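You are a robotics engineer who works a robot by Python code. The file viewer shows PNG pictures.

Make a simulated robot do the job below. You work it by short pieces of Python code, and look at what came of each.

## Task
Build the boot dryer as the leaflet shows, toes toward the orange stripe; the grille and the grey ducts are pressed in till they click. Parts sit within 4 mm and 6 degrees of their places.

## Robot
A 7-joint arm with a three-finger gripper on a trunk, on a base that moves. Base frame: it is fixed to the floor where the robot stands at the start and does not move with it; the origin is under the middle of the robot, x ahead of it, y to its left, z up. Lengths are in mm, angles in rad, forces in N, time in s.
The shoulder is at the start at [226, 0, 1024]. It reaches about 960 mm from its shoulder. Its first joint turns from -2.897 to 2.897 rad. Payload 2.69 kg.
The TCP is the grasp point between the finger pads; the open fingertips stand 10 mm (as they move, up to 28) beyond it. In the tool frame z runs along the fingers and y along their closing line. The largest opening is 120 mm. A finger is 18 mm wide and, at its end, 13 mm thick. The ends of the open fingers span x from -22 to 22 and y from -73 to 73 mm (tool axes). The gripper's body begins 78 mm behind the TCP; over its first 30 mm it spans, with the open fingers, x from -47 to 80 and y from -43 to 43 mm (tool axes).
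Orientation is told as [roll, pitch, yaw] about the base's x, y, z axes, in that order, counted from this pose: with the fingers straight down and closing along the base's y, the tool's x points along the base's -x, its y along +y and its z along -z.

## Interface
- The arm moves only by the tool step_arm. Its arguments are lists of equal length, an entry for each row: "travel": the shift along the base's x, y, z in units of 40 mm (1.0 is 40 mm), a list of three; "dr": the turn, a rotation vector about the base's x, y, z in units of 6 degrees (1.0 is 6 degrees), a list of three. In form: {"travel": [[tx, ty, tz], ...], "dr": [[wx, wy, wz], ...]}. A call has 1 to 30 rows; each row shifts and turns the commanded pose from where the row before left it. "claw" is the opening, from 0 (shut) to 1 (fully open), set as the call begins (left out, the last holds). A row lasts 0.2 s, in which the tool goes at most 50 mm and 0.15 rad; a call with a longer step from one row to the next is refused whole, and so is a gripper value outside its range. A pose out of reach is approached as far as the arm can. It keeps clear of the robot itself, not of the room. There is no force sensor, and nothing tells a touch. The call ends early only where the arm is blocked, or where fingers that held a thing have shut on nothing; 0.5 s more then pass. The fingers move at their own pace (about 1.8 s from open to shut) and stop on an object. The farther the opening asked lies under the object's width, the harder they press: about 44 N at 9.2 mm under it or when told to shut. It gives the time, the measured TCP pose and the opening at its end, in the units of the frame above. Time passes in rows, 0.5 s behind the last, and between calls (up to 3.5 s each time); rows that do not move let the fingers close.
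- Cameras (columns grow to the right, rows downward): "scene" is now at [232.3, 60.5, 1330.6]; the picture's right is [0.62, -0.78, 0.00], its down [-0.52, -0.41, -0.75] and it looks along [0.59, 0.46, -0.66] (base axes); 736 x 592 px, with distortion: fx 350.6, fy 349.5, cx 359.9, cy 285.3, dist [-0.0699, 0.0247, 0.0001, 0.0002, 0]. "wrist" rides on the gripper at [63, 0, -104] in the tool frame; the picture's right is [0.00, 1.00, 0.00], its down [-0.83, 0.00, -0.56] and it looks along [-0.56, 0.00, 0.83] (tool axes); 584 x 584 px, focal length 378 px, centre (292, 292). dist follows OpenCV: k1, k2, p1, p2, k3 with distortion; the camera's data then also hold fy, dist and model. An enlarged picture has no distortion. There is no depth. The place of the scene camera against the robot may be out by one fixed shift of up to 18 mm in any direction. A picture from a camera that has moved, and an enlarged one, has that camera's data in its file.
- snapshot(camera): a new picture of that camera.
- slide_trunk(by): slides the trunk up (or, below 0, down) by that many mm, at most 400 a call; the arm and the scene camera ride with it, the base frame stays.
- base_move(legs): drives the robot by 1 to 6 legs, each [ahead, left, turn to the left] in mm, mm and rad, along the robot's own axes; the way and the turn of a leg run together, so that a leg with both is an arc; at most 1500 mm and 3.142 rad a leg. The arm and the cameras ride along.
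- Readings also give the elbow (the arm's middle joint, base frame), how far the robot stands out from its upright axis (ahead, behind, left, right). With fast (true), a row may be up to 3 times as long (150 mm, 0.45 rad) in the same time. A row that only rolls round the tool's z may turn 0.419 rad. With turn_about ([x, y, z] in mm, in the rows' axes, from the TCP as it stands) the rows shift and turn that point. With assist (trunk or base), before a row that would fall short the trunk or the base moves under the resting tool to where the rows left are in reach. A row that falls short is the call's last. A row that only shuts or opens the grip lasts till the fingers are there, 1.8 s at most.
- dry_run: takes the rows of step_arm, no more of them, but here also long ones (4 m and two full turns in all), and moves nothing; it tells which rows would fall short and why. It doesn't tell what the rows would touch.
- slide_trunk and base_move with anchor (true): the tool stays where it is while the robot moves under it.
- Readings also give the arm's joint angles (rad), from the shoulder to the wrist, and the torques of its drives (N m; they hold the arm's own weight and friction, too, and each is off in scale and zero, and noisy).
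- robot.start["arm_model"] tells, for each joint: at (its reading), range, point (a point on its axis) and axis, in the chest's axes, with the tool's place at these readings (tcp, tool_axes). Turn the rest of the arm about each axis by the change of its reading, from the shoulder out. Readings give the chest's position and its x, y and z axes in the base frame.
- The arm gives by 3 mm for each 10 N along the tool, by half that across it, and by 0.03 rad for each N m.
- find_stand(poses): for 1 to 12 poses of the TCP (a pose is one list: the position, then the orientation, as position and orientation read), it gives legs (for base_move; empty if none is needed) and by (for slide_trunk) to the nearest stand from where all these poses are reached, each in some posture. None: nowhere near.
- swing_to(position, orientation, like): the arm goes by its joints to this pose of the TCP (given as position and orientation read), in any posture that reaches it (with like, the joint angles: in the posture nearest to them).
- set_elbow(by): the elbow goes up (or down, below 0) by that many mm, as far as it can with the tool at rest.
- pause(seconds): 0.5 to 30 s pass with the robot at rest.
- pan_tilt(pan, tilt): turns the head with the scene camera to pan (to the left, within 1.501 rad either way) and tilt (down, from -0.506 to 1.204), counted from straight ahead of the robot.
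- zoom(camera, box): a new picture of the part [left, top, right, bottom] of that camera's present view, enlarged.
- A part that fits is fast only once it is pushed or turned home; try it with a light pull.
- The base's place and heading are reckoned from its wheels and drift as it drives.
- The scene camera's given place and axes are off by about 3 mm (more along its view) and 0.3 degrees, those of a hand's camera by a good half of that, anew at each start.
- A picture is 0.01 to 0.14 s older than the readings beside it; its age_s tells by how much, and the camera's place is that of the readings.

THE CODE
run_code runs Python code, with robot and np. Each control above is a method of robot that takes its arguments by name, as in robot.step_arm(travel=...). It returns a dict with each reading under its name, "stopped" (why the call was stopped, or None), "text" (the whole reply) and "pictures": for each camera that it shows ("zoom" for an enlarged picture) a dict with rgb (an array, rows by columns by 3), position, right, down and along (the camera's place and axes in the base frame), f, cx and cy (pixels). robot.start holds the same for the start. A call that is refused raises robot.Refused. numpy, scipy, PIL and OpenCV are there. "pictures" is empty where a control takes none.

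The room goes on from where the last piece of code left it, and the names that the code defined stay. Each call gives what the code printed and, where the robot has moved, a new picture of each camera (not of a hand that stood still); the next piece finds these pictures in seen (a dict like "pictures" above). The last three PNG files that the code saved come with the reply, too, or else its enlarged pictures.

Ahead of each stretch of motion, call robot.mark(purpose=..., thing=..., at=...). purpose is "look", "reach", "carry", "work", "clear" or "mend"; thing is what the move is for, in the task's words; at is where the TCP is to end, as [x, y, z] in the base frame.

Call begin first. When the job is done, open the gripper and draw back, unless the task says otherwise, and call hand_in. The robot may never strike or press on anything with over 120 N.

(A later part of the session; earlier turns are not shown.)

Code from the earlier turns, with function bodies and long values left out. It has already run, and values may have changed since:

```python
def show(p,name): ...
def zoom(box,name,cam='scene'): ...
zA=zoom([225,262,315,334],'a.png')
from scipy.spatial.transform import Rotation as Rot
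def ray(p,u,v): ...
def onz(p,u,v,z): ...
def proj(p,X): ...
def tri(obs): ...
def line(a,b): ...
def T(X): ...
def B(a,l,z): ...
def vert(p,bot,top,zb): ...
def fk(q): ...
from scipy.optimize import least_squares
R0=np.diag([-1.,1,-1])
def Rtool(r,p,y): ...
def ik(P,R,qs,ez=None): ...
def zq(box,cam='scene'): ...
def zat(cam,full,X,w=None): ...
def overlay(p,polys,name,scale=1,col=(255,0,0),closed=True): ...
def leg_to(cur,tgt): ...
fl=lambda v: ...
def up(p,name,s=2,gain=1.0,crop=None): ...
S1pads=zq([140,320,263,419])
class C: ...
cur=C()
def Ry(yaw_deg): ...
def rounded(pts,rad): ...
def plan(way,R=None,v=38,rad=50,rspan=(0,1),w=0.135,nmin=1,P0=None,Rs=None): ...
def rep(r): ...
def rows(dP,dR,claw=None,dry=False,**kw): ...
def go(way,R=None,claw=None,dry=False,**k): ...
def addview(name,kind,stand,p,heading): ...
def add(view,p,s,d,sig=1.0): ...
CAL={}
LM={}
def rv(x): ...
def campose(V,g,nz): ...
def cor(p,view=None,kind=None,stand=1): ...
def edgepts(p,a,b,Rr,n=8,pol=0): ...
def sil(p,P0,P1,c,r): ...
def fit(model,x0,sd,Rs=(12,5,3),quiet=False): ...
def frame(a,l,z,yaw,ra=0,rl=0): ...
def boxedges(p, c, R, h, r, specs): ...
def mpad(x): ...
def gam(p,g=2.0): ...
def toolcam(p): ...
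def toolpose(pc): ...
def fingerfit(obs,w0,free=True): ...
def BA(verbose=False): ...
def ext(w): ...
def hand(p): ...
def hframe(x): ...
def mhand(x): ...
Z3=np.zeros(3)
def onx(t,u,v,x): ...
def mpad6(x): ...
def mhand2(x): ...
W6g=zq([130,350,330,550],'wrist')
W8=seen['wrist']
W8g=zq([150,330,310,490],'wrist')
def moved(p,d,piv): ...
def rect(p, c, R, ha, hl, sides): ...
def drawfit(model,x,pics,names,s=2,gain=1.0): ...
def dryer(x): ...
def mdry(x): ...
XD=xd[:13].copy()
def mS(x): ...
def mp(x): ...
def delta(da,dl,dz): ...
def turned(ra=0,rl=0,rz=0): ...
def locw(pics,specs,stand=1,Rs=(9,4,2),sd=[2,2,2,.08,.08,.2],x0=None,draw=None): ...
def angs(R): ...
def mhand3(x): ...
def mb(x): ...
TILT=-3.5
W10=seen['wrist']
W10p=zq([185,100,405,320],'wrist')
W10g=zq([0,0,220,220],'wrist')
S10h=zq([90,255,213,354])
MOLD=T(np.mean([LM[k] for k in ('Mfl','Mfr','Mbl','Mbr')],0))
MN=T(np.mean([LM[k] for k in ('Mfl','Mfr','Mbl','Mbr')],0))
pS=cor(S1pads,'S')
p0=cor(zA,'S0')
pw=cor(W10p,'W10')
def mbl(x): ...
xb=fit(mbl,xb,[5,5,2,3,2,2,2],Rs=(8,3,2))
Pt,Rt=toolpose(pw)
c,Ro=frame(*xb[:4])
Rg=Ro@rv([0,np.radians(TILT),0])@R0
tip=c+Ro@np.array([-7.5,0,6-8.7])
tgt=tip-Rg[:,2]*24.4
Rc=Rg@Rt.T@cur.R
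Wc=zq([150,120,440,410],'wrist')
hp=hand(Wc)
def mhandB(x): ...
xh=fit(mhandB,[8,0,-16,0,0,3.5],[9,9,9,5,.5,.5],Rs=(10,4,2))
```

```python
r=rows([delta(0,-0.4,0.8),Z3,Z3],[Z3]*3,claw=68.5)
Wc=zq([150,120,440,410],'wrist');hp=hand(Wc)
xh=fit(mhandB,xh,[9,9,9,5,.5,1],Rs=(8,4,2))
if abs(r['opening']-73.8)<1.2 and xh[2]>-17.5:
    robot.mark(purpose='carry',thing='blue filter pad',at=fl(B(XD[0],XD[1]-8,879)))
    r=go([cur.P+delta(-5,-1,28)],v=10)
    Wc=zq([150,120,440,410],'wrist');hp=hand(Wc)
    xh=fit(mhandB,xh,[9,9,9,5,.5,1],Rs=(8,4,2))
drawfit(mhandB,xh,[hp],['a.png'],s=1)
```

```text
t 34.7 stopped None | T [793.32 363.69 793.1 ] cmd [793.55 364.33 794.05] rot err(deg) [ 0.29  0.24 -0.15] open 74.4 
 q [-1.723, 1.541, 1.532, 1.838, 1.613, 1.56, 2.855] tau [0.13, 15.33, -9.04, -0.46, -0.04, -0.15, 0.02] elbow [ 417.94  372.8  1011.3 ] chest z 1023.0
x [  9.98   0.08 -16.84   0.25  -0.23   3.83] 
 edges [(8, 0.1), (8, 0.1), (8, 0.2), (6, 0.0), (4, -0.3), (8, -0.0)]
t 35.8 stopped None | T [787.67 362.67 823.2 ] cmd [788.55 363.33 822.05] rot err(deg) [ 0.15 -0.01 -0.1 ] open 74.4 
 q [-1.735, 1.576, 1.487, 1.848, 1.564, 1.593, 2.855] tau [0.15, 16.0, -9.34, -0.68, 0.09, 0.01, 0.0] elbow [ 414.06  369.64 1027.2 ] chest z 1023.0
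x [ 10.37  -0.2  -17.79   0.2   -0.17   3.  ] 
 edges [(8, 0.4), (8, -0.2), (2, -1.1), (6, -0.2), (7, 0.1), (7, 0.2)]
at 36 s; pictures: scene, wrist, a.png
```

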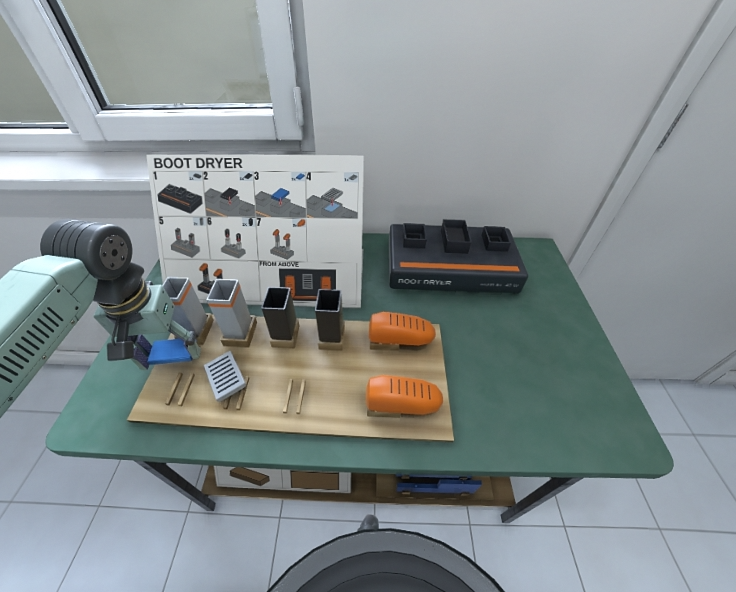

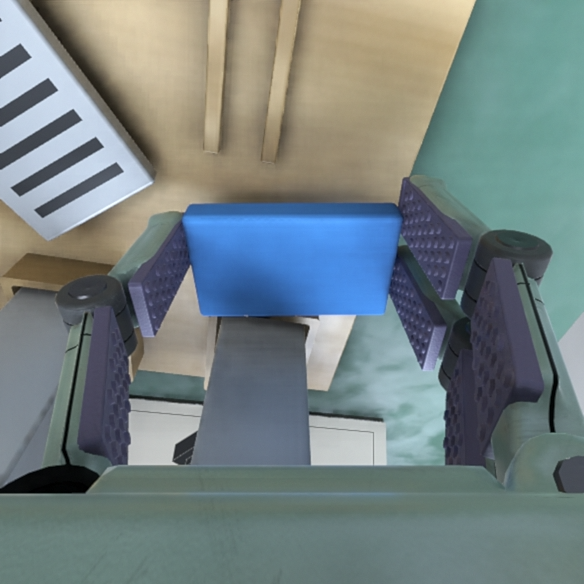

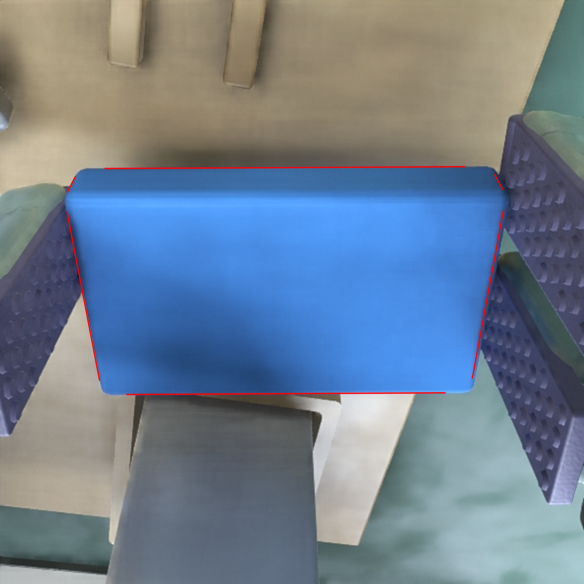

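```python
def chroma(p,w):
    q=dict(p);im=np.asarray(p['rgb'],float);g=np.clip(im@np.array(w)+60,0,255);q['rgb']=np.stack([g]*3,2);return q
hp=chroma(hand(Wc),[-1.2,0.3,0.9])
xh=fit(mhandB,[10,0.08,-16.8,0.2,-0.2,3.7],[9,9,9,5,.5,1],Rs=(6,4,3))
drawfit(mhandB,xh,[hp],['a.png'],s=2)
import glob,os
print(sorted(glob.glob('*zoom*.png'))[-6:])
```

```text
x [ 10.03   0.1  -17.01   0.15  -0.21   3.65] 
 edges [(8, 0.1), (8, 0.2), (8, -0.0), (8, -0.3), (8, -0.2), (8, 0.2)]
[]
at 36 s; pictures: a.png
```

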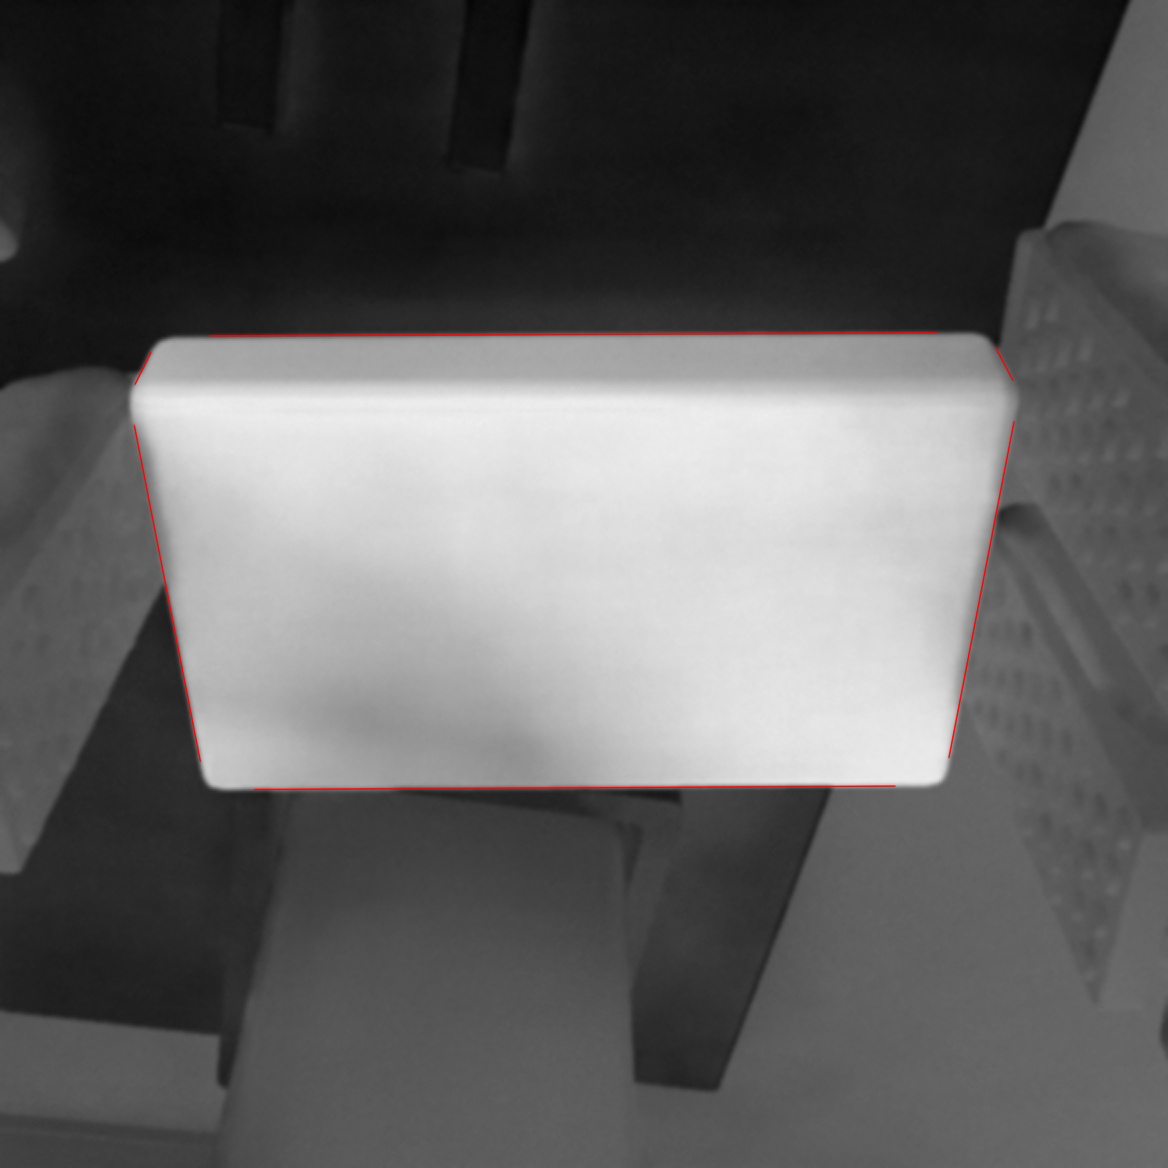

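```python
def held(xh,dz):
    c,R=hframe(xh);return c+R[:,2]*dz,R
def tcp_for(cw,Rw,ch,Rh):
    RH=Rw@Rh.T;return cw-RH@ch,RH@R0
ch,Rh=held(xh,-12)
cw,Rw=frame(XD[0],XD[1],XD[2]+15,XD[3]+90)
Pg,Rg=tcp_for(cw,Rw,ch,Rh);print(T(Pg))
way=[B(755,320,880),B(760,60,915),B(850,-90,928),Pg+[0,0,30],Pg]
kw=dict(rad=[50,100,90,35],rspan=(.12,.88),v=33)
go(way,Rg,dry=True,**kw)
r=go(way,Rg,**kw)
```

```text
[1101.62 -181.35  895.8 ]
27 every row is in reach
t 41.8 stopped None | T [1099.57 -182.13  895.  ] cmd [1101.62 -181.35  895.8 ] rot err(deg) [0.08 0.18 0.27] open 73.9 
 q [-0.021, 1.78, 1.726, 0.621, 1.375, 1.695, 0.981] tau [0.0, 23.62, -4.73, -2.92, 0.12, 0.2, 0.06] elbow [ 785.66  -21.4  1091.6 ] chest z 1024.2
at 42 s; pictures: scene, wrist
```

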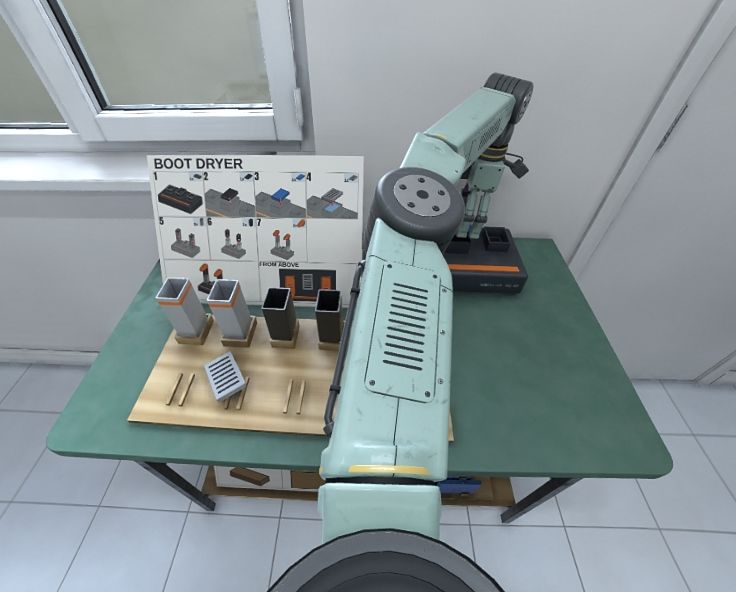

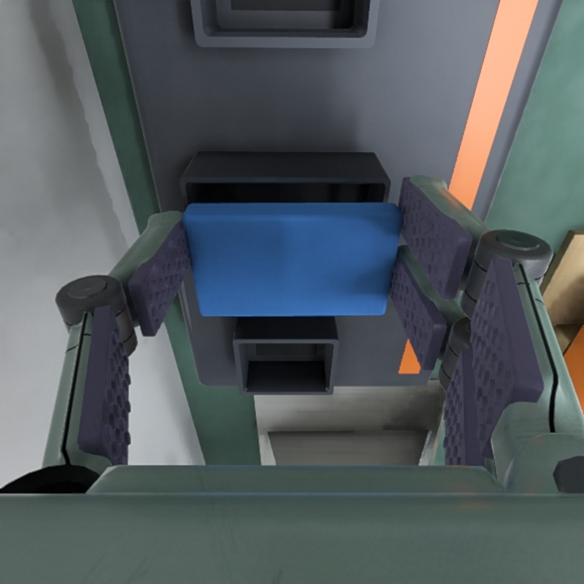

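```python
Wa=[zq(b,'wrist') for b in ([150,120,440,410],[170,0,400,230])]
hp=chroma(hand(Wa[0]),[-1.2,0.3,0.9])
xh=fit(mhandB,xh,[9,9,9,5,.5,1],Rs=(6,4,3))
SP90=[dict(Mo='R',Mi='R',Lo='RFB',Li='RFBL'),dict(Mi='R',Ro=['L'],Ri=['L',('F',.4,.8),('B',.4,.8)])]
o,Pt,Rt=locw(Wa,SP90,draw=['a.png','b.png'],Rs=(5,3,2))
def offs(Pt,Rt,ch,Rh,goal,yaw):
    c_=T(Pt+Rt@R0@ch);an=angs(Rt@R0@Rh@rv([0,0,-np.radians(yaw)]));print('part',c_,'to go',np.array(goal)-c_,'yaw,ra,rl',an,'(dryer yaw',round(XD[3],2),')');return np.array(goal)-c_,an
ch,Rh=held(xh,-12);d,an=offs(Pt,Rt,ch,Rh,XD[:3],90)
```

```text
x [  9.92   0.1  -16.84   0.09  -0.21   3.34] 
 edges [(8, 0.2), (8, 0.1), (8, -0.1), (8, -0.4), (8, 0.2), (8, 0.3)]
x [ 1.56  1.04 -1.11  0.01  0.01  0.65] 
 edges [(1, -1.9), (2, -0.9), (8, 0.2), (7, 1.0), (6, -0.7), (8, -0.3), (8, 0.2), (8, -0.2), (8, 0.0), (1, -1.2), 0, (6, 0.7), 0, (3, 0.0)]
tool [1100.17 -181.76  895.93] cmd [1101.62 -181.35  895.8 ] rot [0.24 0.12 1.21]
part [1099.88 -170.6   867.8 ] to go [  1.74   0.35 -15.34] yaw,ra,rl [0.43 0.55 0.12] (dryer yaw -0.73 )
at 42 s; pictures: a.png, b.png
```

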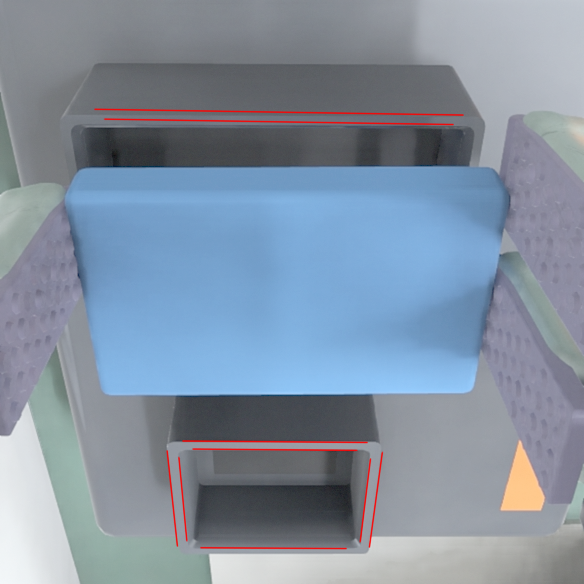

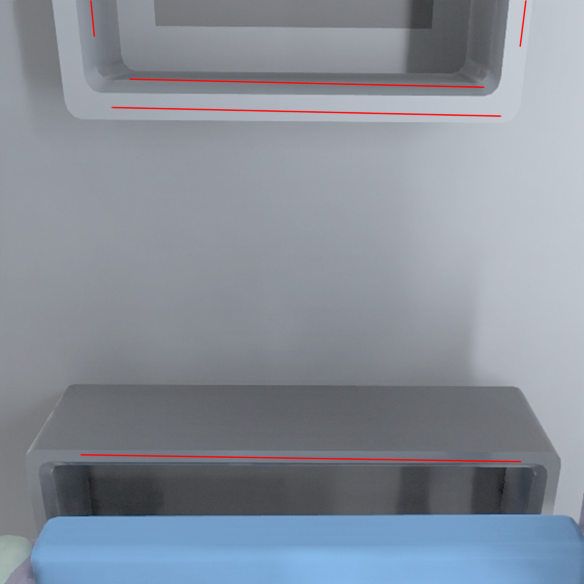

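```python
def dcorner(k,sa,sl):
    c,R,cl,cr=dryer(XD);Ma,Ml,t,da,dl,dz,Sa,Sl,t2=XD[4:13]
    G={'Mo':(c,Ma/2,Ml/2),'Mi':(c,Ma/2-t,Ml/2-t),'Lo':(cl,Sa/2,Sl/2),'Li':(cl,Sa/2-t2,Sl/2-t2),'Ro':(cr,Sa/2,Sl/2),'Ri':(cr,Sa/2-t2,Sl/2-t2)}[k]
    return G[0]+R@[sa*G[1],sl*G[2],0]
def seed(pics,pts,stand=1):
    ps_=[cor(p,kind='w',stand=stand) for p in pics];piv=toolpose(ps_[0])[0]
    f=lambda x:np.r_[np.concatenate([proj(moved(ps_[i],x,piv),X)[0]-uv for i,X,uv in pts]),x/np.array([2,2,2,.08,.08,.15])]
    s=least_squares(f,np.zeros(6));print('seed',s.x,s.fun[:-6].round(1));return s.x
x0=seed(Wa,[(1,dcorner('Ro',1,1),(64,119)),(1,dcorner('Ro',-1,1),(517,123)),(1,dcorner('Mo',1,-1),(25,449)),(1,dcorner('Mo',-1,-1),(563,451)),(0,dcorner('Lo',1,-1),(166,442)),(0,dcorner('Lo',-1,-1),(383,443))])
SP90=[dict(Mo='R',Mi=[('F',-.85,-.4),('B',-.85,-.4)],Lo='R',Li='RFB'),dict(Mo='R',Ro=['L'],Ri=['L',('F',.4,.8),('B',.4,.8)])]
o,Pt,Rt=locw(Wa,SP90,draw=['a.png','b.png'],Rs=(3,2),x0=x0)
ch,Rh=held(xh,-12);d,an=offs(Pt,Rt,ch,Rh,XD[:3],90)
```

```text
seed [ 0.93 -0.4   0.1  -0.03 -0.03 -0.12] [ 2.   0.7  0.8 -0.5 -3.3  0.5 -0.2  0.1  0.7 -0.1 -0.3 -1.4]
x [ 0.97 -0.47  0.01 -0.01 -0.02 -0.01] 
 edges [(8, 0.3), (5, -0.3), (5, -0.3), (8, 0.5), (8, 0.0), (8, -0.3), (8, 0.5), (8, 0.0), (8, 0.5), (8, -1.0), (5, -0.7), (4, 1.2)]
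tool [1098.99 -182.88  897.04] cmd [1101.62 -181.35  895.8 ] rot [0.21 0.1  0.55]
part [1098.84 -171.74  868.91] to go [  2.78   1.48 -16.45] yaw,ra,rl [-0.23  0.52  0.1 ] (dryer yaw -0.73 )
at 42 s; pictures: a.png, b.png
```

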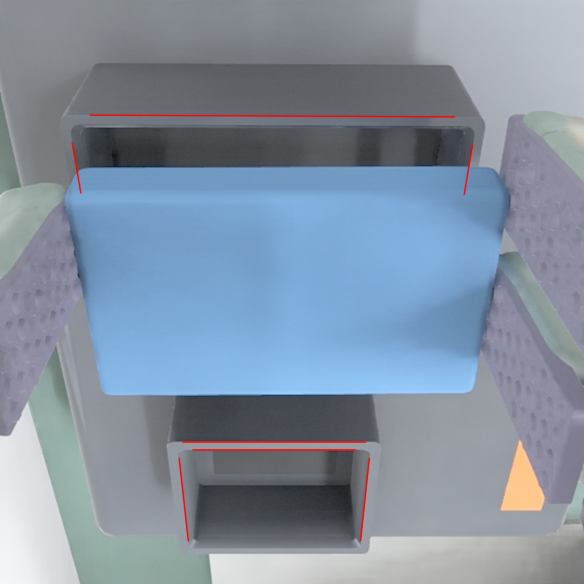

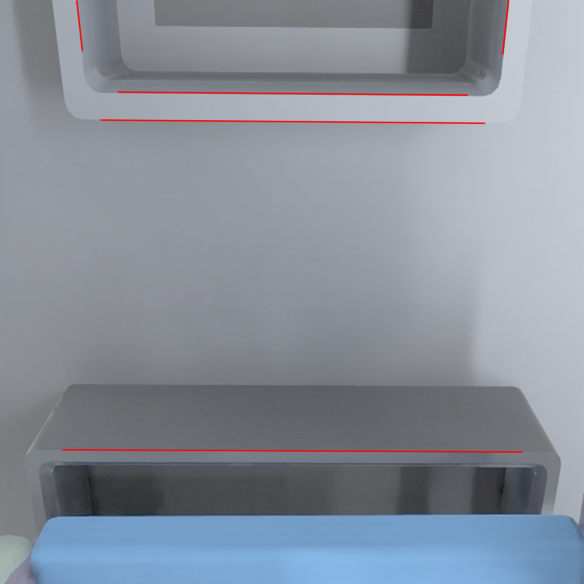

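```python
r=go([cur.P+delta(2.2,1.2,-6),cur.P+delta(2.2,1.2,-14.5)],turned(-0.3,0,-0.5),v=6,rad=3,rspan=(0,.5))
def look90():
    global Wa,o,Pt,Rt,d,an
    Wa=[zq(b,'wrist') for b in ([150,120,440,410],[170,0,400,230])]
    up(Wa[0],'a.png',1,2);up(Wa[1],'b.png',1,2)
look90()
```

```text
t 43.0 stopped None | T [1102.29 -180.08  882.9 ] cmd [1103.82 -180.15  881.3 ] rot err(deg) [-0.08  0.24  0.26] open 73.9 
 q [-0.033, 1.759, 1.726, 0.632, 1.379, 1.67, 0.99] tau [-0.56, 24.05, -4.88, -2.65, 0.22, 0.02, 0.03] elbow [ 790.01  -18.9  1084.4 ] chest z 1024.2
at 43 s; pictures: scene, wrist, a.png, b.png
```

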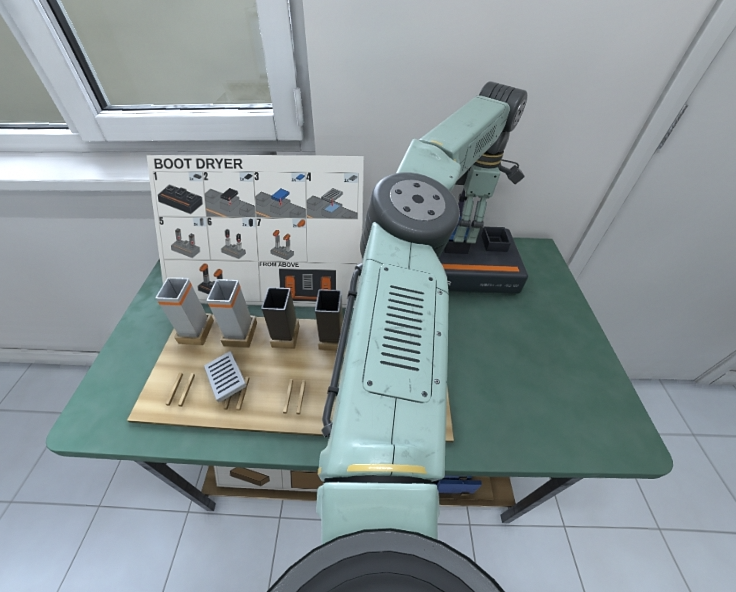

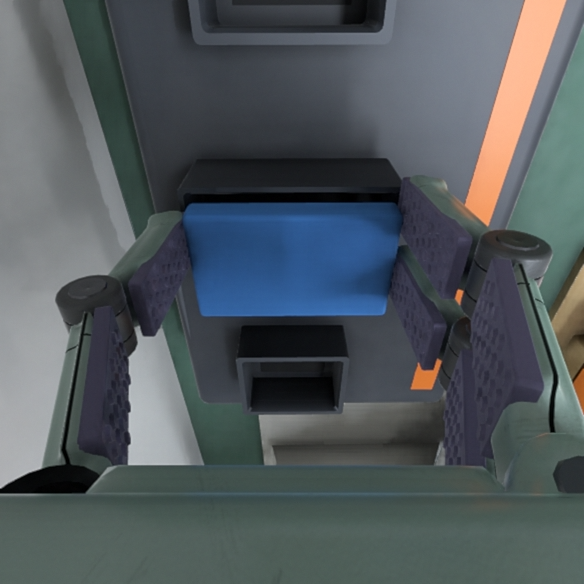

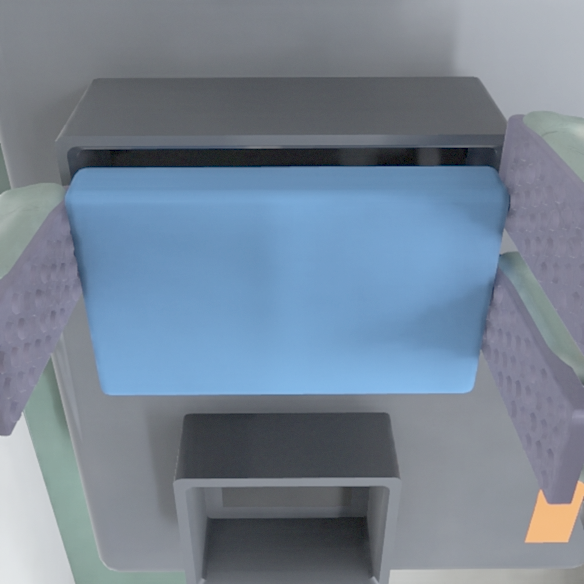

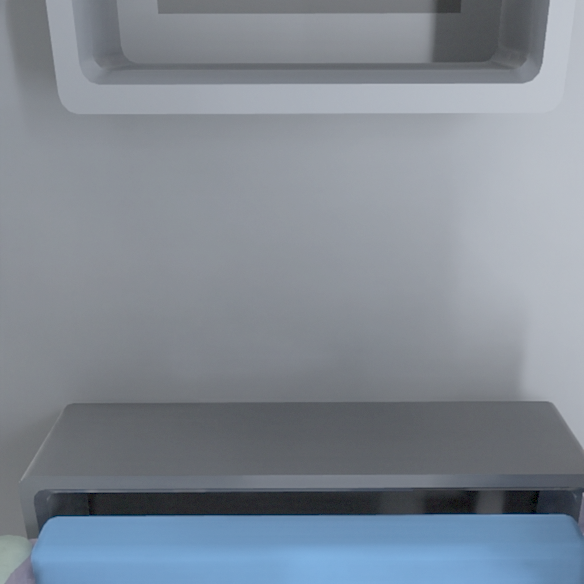

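```python
x0=seed(Wa,[(1,dcorner('Ro',1,1),(59,114)),(1,dcorner('Ri',-1,1),(539,83)),(1,dcorner('Mo',1,-1),(19,476)),(0,dcorner('Lo',1,-1),(172,479)),(0,dcorner('Lo',-1,-1),(402,477))])
SP90=[dict(Mo='R',Lo='R',Li=['R',('F',-.85,.6),('B',-.85,.6)]),dict(Mo='R',Ro=['L'],Ri=['L',('F',.5,.8),('B',.5,.8)])]
o,Pt,Rt=locw(Wa,SP90,draw=['a.png','b.png'],Rs=(3,2),x0=x0)
d,an=offs(Pt,Rt,ch,Rh,XD[:3],90)
```

```text
seed [ 0.51 -0.71  0.62 -0.01 -0.    0.06] [ 2.2  1.   0.  -0.7 -3.4  0.2  0.7 -0.7  0.8 -0.4]
x [ 0.47 -0.69  0.28 -0.01 -0.01  0.07] 
 edges [(8, 0.3), (8, 0.3), (8, 0.0), (8, -0.5), (8, 0.5), (8, 0.3), (8, 0.5), (8, -1.2), (4, -0.7), (4, 0.8)]
tool [1101.79 -180.73  882.6 ] cmd [1103.82 -180.15  881.3 ] rot [0.1  0.15 0.51]
part [1101.72 -169.79  854.39] to go [-0.1  -0.46 -1.93] yaw,ra,rl [-0.77  0.11  0.15] (dryer yaw -0.73 )
at 43 s; pictures: a.png, b.png
```

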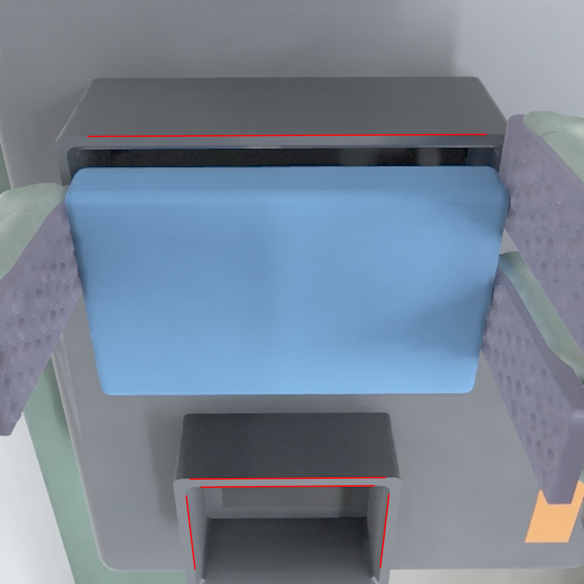

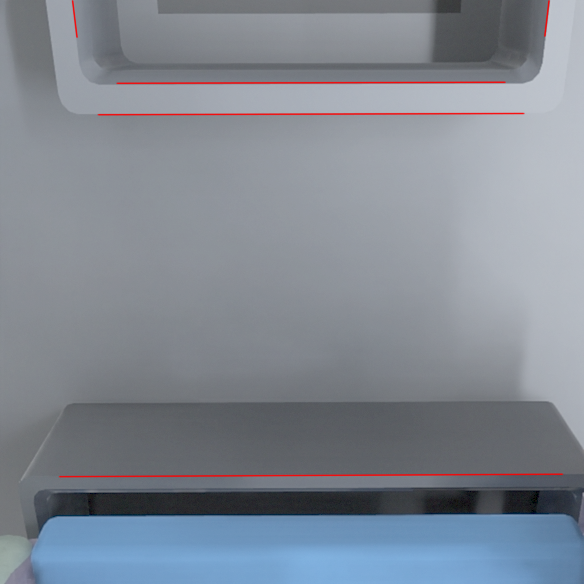

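```python
r=rows([delta(0,-0.4,-1.8),delta(0,0,-1.7)],[Z3]*2)
robot.mark(purpose='clear',thing='blue filter pad',at=fl(cur.P+[0,0,40]))
r=rows([Z3,Z3,delta(0,0,8),delta(-2,0,16),delta(-8,2,16)],[Z3]*5,claw=86)
Wb=zq([160,60,430,330],'wrist');up(Wb,'a.png',2,2)
```

```text
t 43.7 stopped None | T [1102.86 -179.79  880.4 ] cmd [1103.82 -180.55  877.8 ] rot err(deg) [-0.13  0.25  0.26] open 73.9 
 q [-0.038, 1.756, 1.726, 0.639, 1.379, 1.665, 0.988] tau [-0.62, 23.47, -4.29, -2.85, 0.25, 0.14, 0.1] elbow [ 791.64  -13.26 1083.5 ] chest z 1024.2
t 45.6 stopped None | T [1093.77 -179.66  916.9 ] cmd [1093.82 -178.55  917.8 ] rot err(deg) [-0.13  0.25  0.26] open 86.5 
 q [-0.056, 1.812, 1.703, 0.674, 1.36, 1.714, 0.969] tau [-0.15, 24.02, -4.9, -2.86, 0.07, 0.18, 0.09] elbow [ 785.93  -11.06 1103.  ] chest z 1024.1
at 46 s; pictures: scene, wrist, a.png
```

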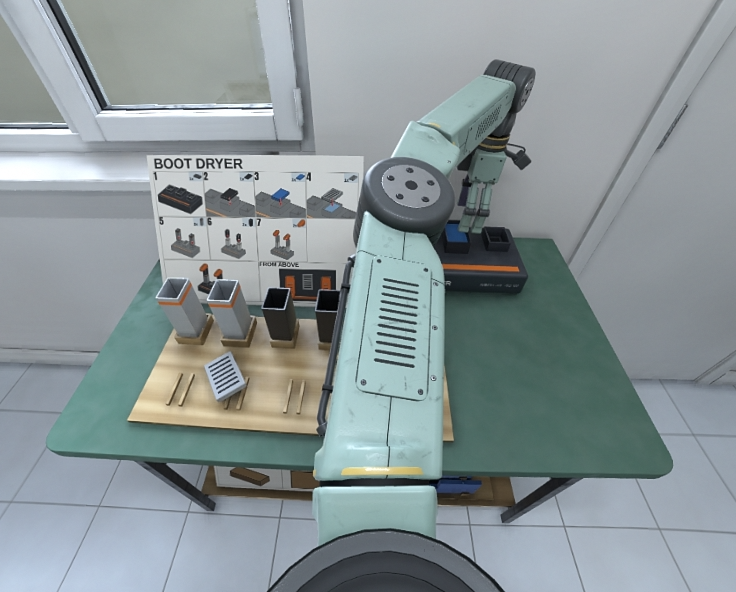

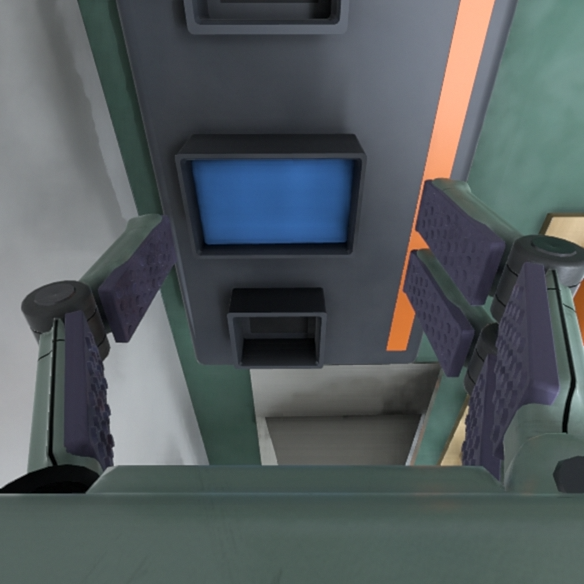

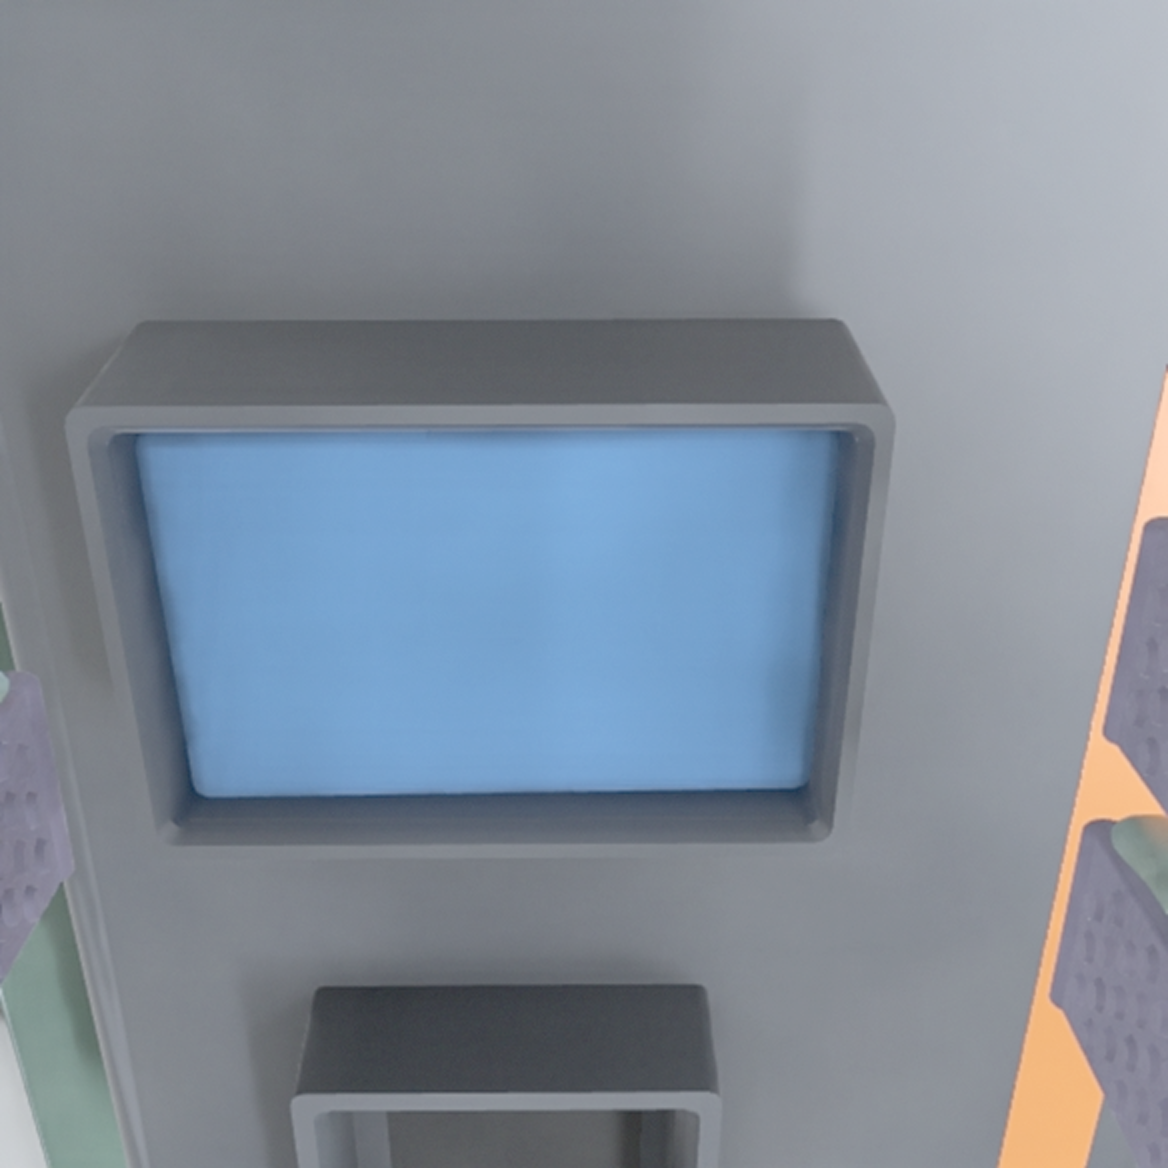

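```python
x0=seed([Wb],[(0,dcorner('Mo',1,-1),(31,203)),(0,dcorner('Mo',-1,-1),(448.5,202)),(0,dcorner('Lo',1,-1),(145,547)),(0,dcorner('Lo',-1,-1),(361,546))])
o,Pt,Rt=locw([Wb],[dict(Mo='R',Mi='FBL',Lo='R',Li='R')],Rs=(3,2),x0=x0)
ob_=chroma(o[0],[-1.2,0.3,0.9])
def mb(x):
    c,R=frame(*x[:6]);return boxedges(ob_,c,R,[36.9,21.9,6],1.5,[(0,1,1),(1,1,1,-.5,.9),(1,-1,1,-.5,.9)])
x_=fit(mb,[XD[0],XD[1],838.4,-0.7,0,0],[.5,.5,5,1,1,2],Rs=(4,2))
G=np.array([LM[k] for k in ('g1','g2','g3','g4')]);ex=G[0]+G[1]-G[2]-G[3];ey=G[0]+G[3]-G[1]-G[2];print(np.linalg.norm(ex)/2,np.linalg.norm(ey)/2)
ex/=np.linalg.norm(ex);ez=np.cross(ex,ey);ez/=np.linalg.norm(ez);RG=np.stack([ex,np.cross(ez,ex),ez],1);cG=G.mean(0);print(T(cG),angs(RG))
p6=cor(W6g,'W6');p8=cor(W8g,'W8');p10=cor(W10g,'W10');pS=cor(S1pads,'S')
def mgr(x):
    La,Ll,th,pa,pl_,pd=x[:6];c=cG-ez*(th/2+0.1);h=[La/2,Ll/2,th/2];c2=cG-ez*(th+pd/2);h2=[pa/2,pl_/2,pd/2]
    E=boxedges(pS,c,RG,h,1,[(1,1,1),(0,1,1),(1,-1,-1),(0,-1,-1)])+boxedges(p10,c,RG,h,1,[(1,1,1),(0,-1,1,.1,.9),(0,1,-1,-.4,.9)])
    E+=boxedges(p6,c,RG,h,1,[(2,-1,1,-.7,.7),(0,-1,-1,-.9,.7),(1,-1,-1,.75,.95)])+boxedges(p6,c2,RG,h2,0.1,[(0,-1,-1,-.9,.7),(1,-1,-1,-.9,.3)])
    E+=boxedges(p8,c,RG,h,1,[(2,-1,1,-.7,.7),(0,1,1)])
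    return E
xg=fit(mgr,[82,52,12,74,44,7],[3,3,3,.3,.3,3],Rs=(8,4,2))
drawfit(mgr,xg,[p6,pS,p10],['a.png','b.png','c.png'],s=1)
```

```text
seed [-0.6   1.41  1.35  0.   -0.01  0.06] [-0.   0.4 -0.  -0.1 -0.5  0.   0.5 -0.2]
x [-0.59  1.54  1.    0.02  0.    0.06] 
 edges [(8, 0.0), (8, -0.2), (8, 0.2), (8, -0.5), (8, 0.4), (8, 0.1)]
tool [1092.98 -179.39  917.53] cmd [1093.82 -178.55  917.8 ] rot [-0.19  0.12  0.56]
x [1101.29 -170.32  839.92   -0.55   -0.1     0.4 ] 
 edges [(6, 0.1), (8, -0.1), (7, -0.2)]
64.13000411456692 38.05070320749001
[764.2  265.91 788.54] [34.68 -6.71  5.1 ]
x [81.71 51.52 10.01 74.02 43.99  9.87] 
 edges [(8, -0.2), (8, 0.5), (5, 0.2), (8, 0.8), (8, 0.4), (8, -0.2), (8, -0.3), (8, -0.3), (8, 0.1), (8, 0.4), (6, -0.1), (3, -0.4), (8, 0.5), (8, 0.5)]
at 46 s; pictures: a.png, b.png, c.png
```

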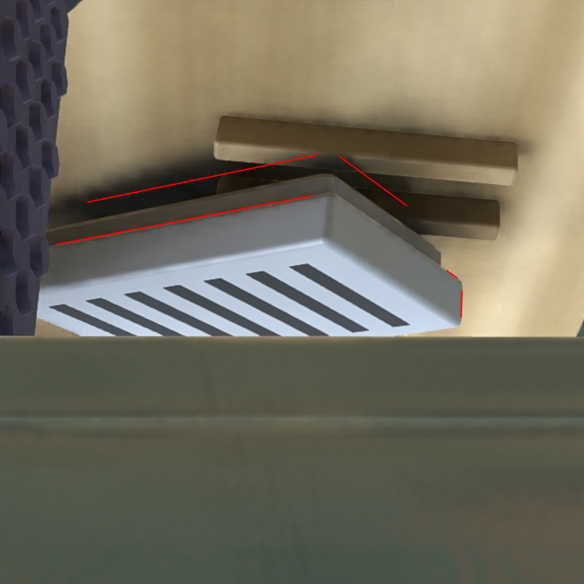

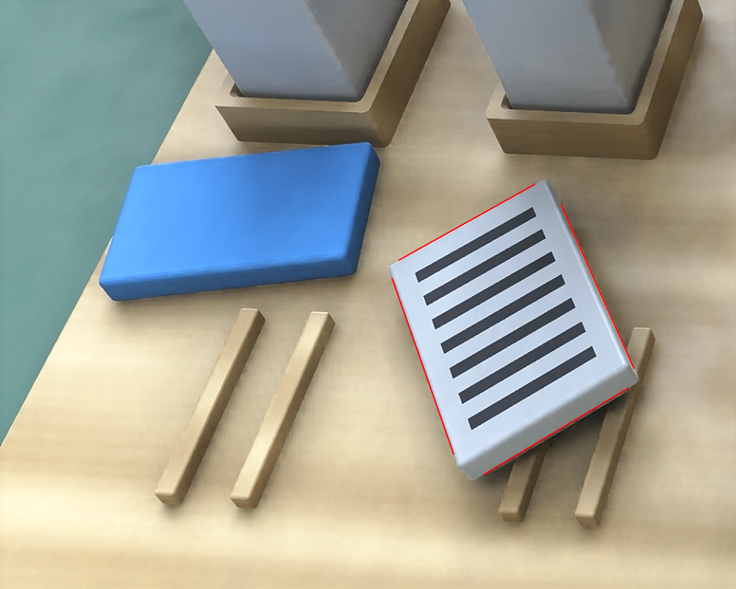

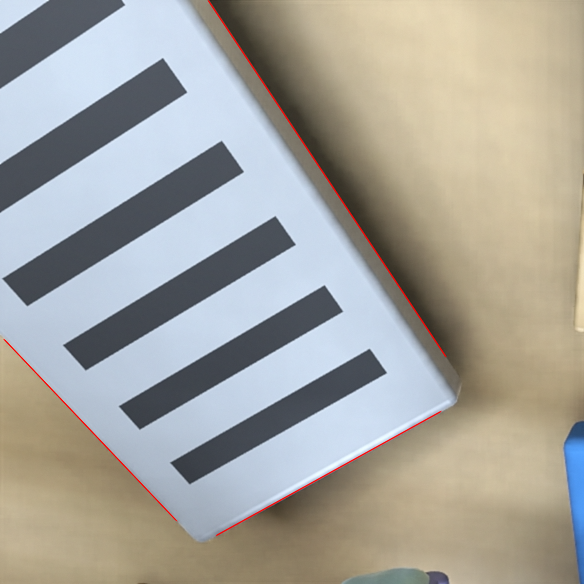

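```python
Rg=RG@R0;tgt=cG+ez*(27.1-8.0)
way=[B(900,-70,945),B(770,180,935),tgt+ez*95,tgt+ez*25]
kw=dict(rad=[120,80,60],v=45,rspan=(0,.9))
go(way,Rg,dry=True,**kw)
robot.mark(purpose='reach',thing='grille',at=fl(tgt))
r=go(way,Rg,claw=68,**kw)
Wc=zq([150,60,440,350],'wrist');hp=hand(Wc)
def slots(p,c,R,idx=range(7),ends=True):
    E=[]
    for i in idx:
        a0=-30+10*i
        for s in (-2,2): P=np.array([[a0+s,-16,0],[a0+s,16,0]])@R.T+c;E.append((p,P[0],P[1]))
        if ends:
            for s in (-19,19): P=np.array([[a0-1.2,s,0],[a0+1.2,s,0]])@R.T+c;E.append((p,P[0],P[1]))
    return E
def mhandG(x):
    c,R=hframe(x);return slots(hp,c,R,[0,2,4,6])
drawfit(mhandG,[0,0,-44.1,0,0,0],[hp],['a.png'],s=2)
```

```text
18 every row is in reach
t 49.5 stopped None | T [762.69 272.4  832.7 ] cmd [764.47 272.36 832.17] rot err(deg) [-0.14  0.11  0.27] open 68.3 
 q [-1.745, 1.56, 1.456, 2.007, 1.386, 1.644, 2.238] tau [0.34, 13.65, -8.56, -1.33, -0.07, -0.13, 0.08] elbow [ 411.49  367.2  1022.7 ] chest z 1024.2
at 50 s; pictures: scene, wrist, a.png
```

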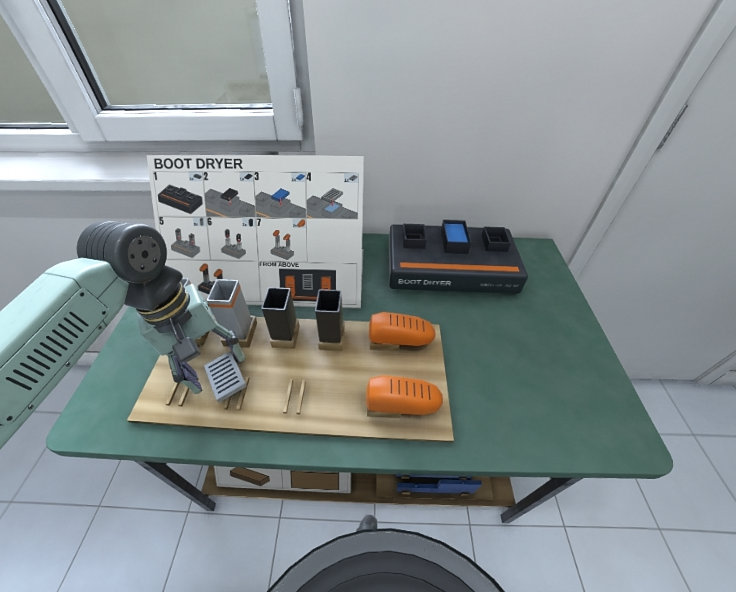

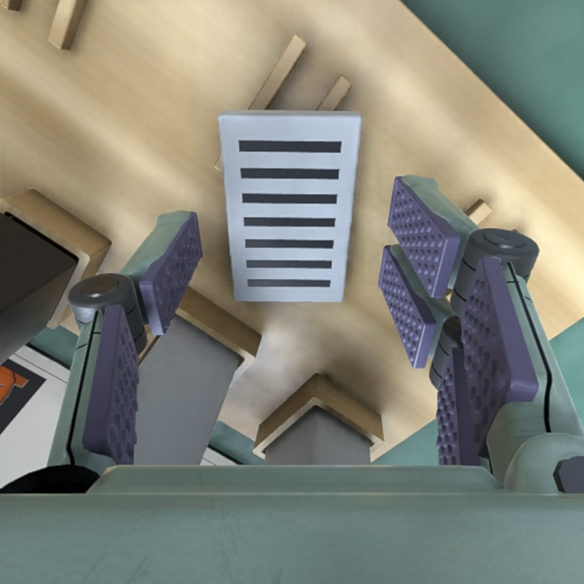

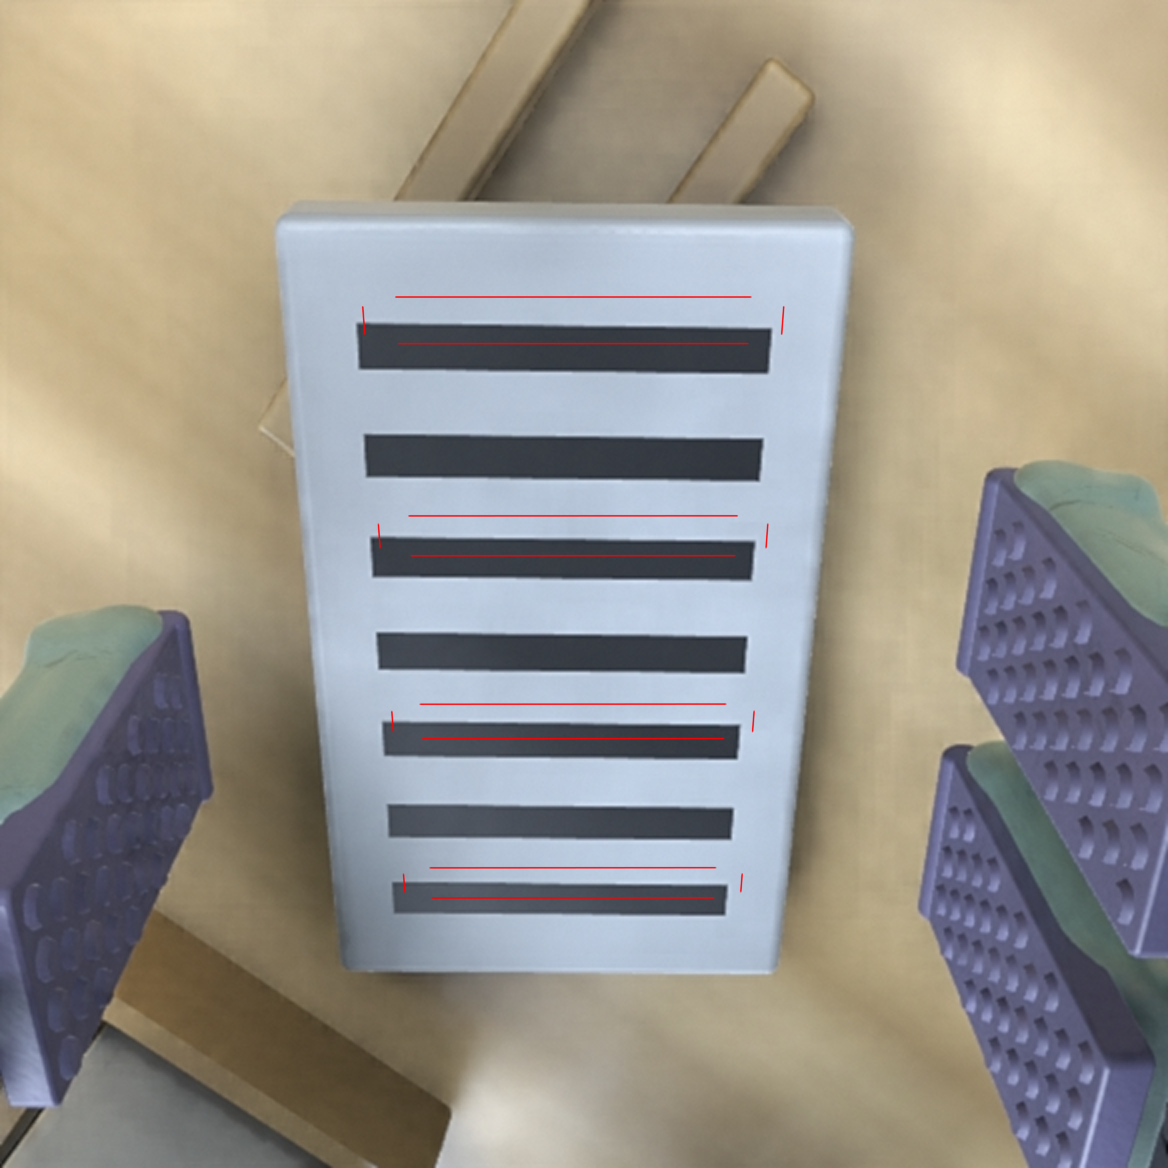

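```python
def pnp(p,pts,x0,sd):
    f=lambda x:np.r_[np.concatenate([proj(p,hframe(x)[0]+hframe(x)[1]@np.array(X,float))[0]-uv for X,uv in pts]),(x-np.array(x0))/np.array(sd)]
    s=least_squares(f,np.array(x0,float));print('pnp',s.x,s.fun[:-6].round(1));return s.x
xh=pnp(hp,[((-32,-19,0),(356/2,323/2)),((-32,19,0),(772/2,328/2)),((32,19,0),(725/2,915/2)),((32,-19,0),(394/2,913/2))],[0,0,-44,0,0,0],[9,9,9,3,1,1])
xh=fit(mhandG,xh,[9,9,9,3,1,1],Rs=(3,2))
RH=cur.R@R0;c_,R_=hframe(xh)
Rg=RH@rv([0,0,np.radians(xh[3])])@rv(np.radians([xh[4]*.6,xh[5]*.6,0]))@R0
E=cur.P+RH@(c_-[0.5,0,-19.0])
r=go([E+RH[:,2]*12,E],Rg,v=10,rad=8,rspan=(0,.6))
Wc=zq([150,60,440,350],'wrist');hp=hand(Wc)
drawfit(mhandG,[0,0,-19,0,0,0],[hp],['a.png'],s=1)
xh=fit(mhandG,[0,0,-19,0,0,0],[9,9,9,3,1,1],Rs=(9,4,2))
```

```text
pnp [  2.59  -1.17 -44.8   -0.62  -0.08  -0.07] [-0.   0.1  0.  -0.1  0.1  0.1 -0.1 -0.1]
x [  2.68  -1.15 -45.03  -0.63   0.02  -0.17] 
 edges [(8, -0.0), (8, 0.1), (8, -0.0), (8, -0.0), (8, -0.0), (8, -0.0), (8, -0.0), (8, -0.0), (8, -0.1), (8, 0.3), (8, 0.0), (8, -0.0), (8, -0.2), (8, 0.3), (8, 0.0), (8, 0.0)]
t 50.7 stopped None | T [766.03 266.78 805.4 ] cmd [766.76 268.85 806.35] rot err(deg) [-0.09  0.22  0.36] open 68.3 
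 q [-1.735, 1.531, 1.504, 2.011, 1.435, 1.613, 2.241] tau [-0.6, 13.89, -8.94, -0.31, -0.09, -0.1, 0.0] elbow [ 415.66  368.35 1012.1 ] chest z 1024.2
x [ -0.36   1.4  -18.64  -0.13  -0.03  -0.2 ] 
 edges [(8, -0.0), (8, 0.2), (8, -0.0), (8, 0.0), (8, -0.3), (8, 0.2), (8, -0.0), (8, 0.0), (8, -0.5), (8, 0.2), (8, -0.0), (8, 0.0), (8, -0.3), (8, 0.4), (8, -0.0), (8, -0.0)]
at 51 s; pictures: scene, wrist, a.png
```

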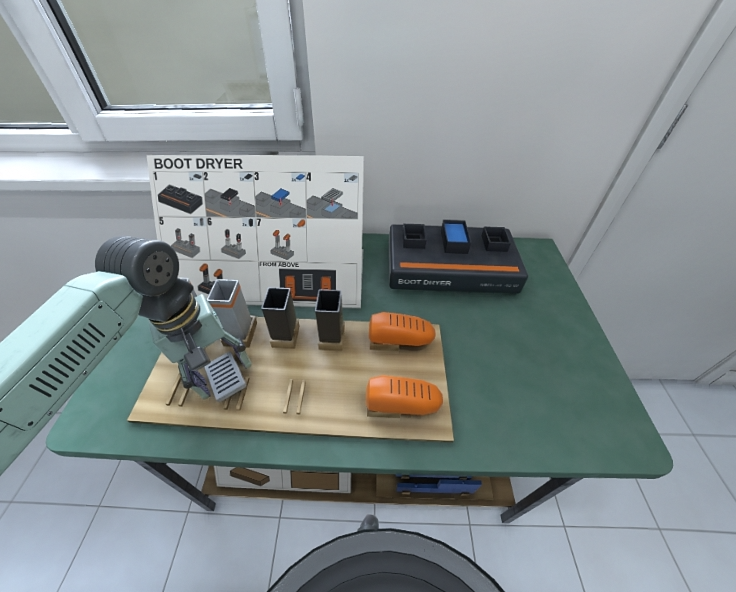

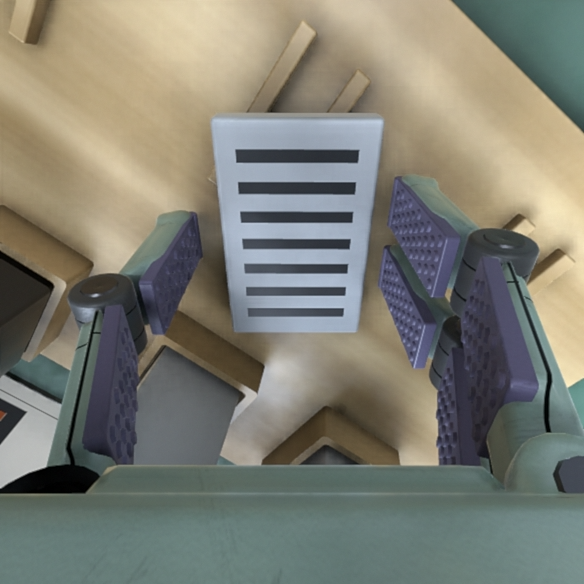

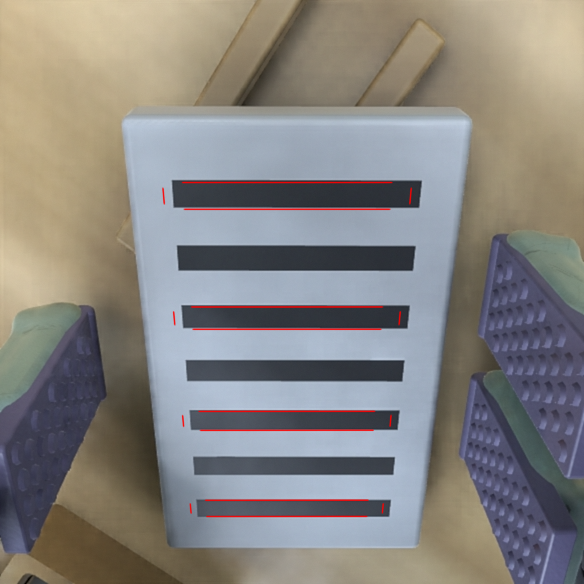

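```python
RH=cur.R@R0
r=rows([RH@[0,0.6,0.9],Z3,Z3],[Z3]*3,claw=45)
Wc=zq([150,60,440,350],'wrist');hp=hand(Wc)
xh=fit(mhandG,[-0.3,0,-19,0,0,0],[9,9,9,3,1,1],Rs=(9,4,2))
if abs(r['opening']-52)<1.5 and xh[2]>-20.3:
    robot.mark(purpose='carry',thing='grille',at=fl(B(XD[0],XD[1],882)))
    r=go([cur.P+delta(-3,0,28)],v=12)
    Wc=zq([150,60,440,350],'wrist');hp=hand(Wc)
    xh=fit(mhandG,xh,[9,9,9,3,1,1],Rs=(9,4,2))
drawfit(mhandG,xh,[hp],['a.png'],s=1)
```

```text
t 51.4 stopped None | T [766.34 268.62 807.6 ] cmd [766.42 269.47 807.17] rot err(deg) [-0.11  0.35 -0.1 ] open 51.7 
 q [-1.735, 1.532, 1.503, 2.009, 1.433, 1.616, 2.251] tau [-0.05, 14.48, -8.64, -0.76, -0.21, -0.03, 0.07] elbow [ 415.66  368.35 1012.1 ] chest z 1024.2
x [ -0.91   0.12 -19.95  -0.26  -0.05  -0.18] 
 edges [(8, -0.2), (8, 0.3), (8, -0.0), (8, 0.0), (8, -0.2), (8, 0.1), (8, -0.0), (8, 0.0), (8, -0.3), (8, 0.2), (8, -0.0), (8, 0.0), (8, -0.6), (8, 0.4), (8, -0.0), (8, 0.0)]
t 52.6 stopped None | T [762.33 270.92 835.9 ] cmd [763.42 269.47 835.17] rot err(deg) [-0.11  0.35 -0.1 ] open 51.7 
 q [-1.742, 1.567, 1.449, 2.007, 1.377, 1.649, 2.251] tau [0.29, 14.41, -8.88, -1.41, -0.25, 0.08, 0.09] elbow [ 410.48  370.97 1025.8 ] chest z 1024.2
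x [ -0.9    0.1  -20.    -0.26  -0.13  -0.19] 
 edges [(8, -0.0), (8, 0.2), (8, -0.0), (8, 0.0), (8, -0.3), (8, 0.1), (8, -0.0), (8, 0.0), (8, -0.2), (8, 0.3), (8, 0.0), (8, 0.0), (8, -0.7), (8, 0.5), (8, 0.1), (8, -0.0)]
at 53 s; pictures: scene, wrist, a.png
```

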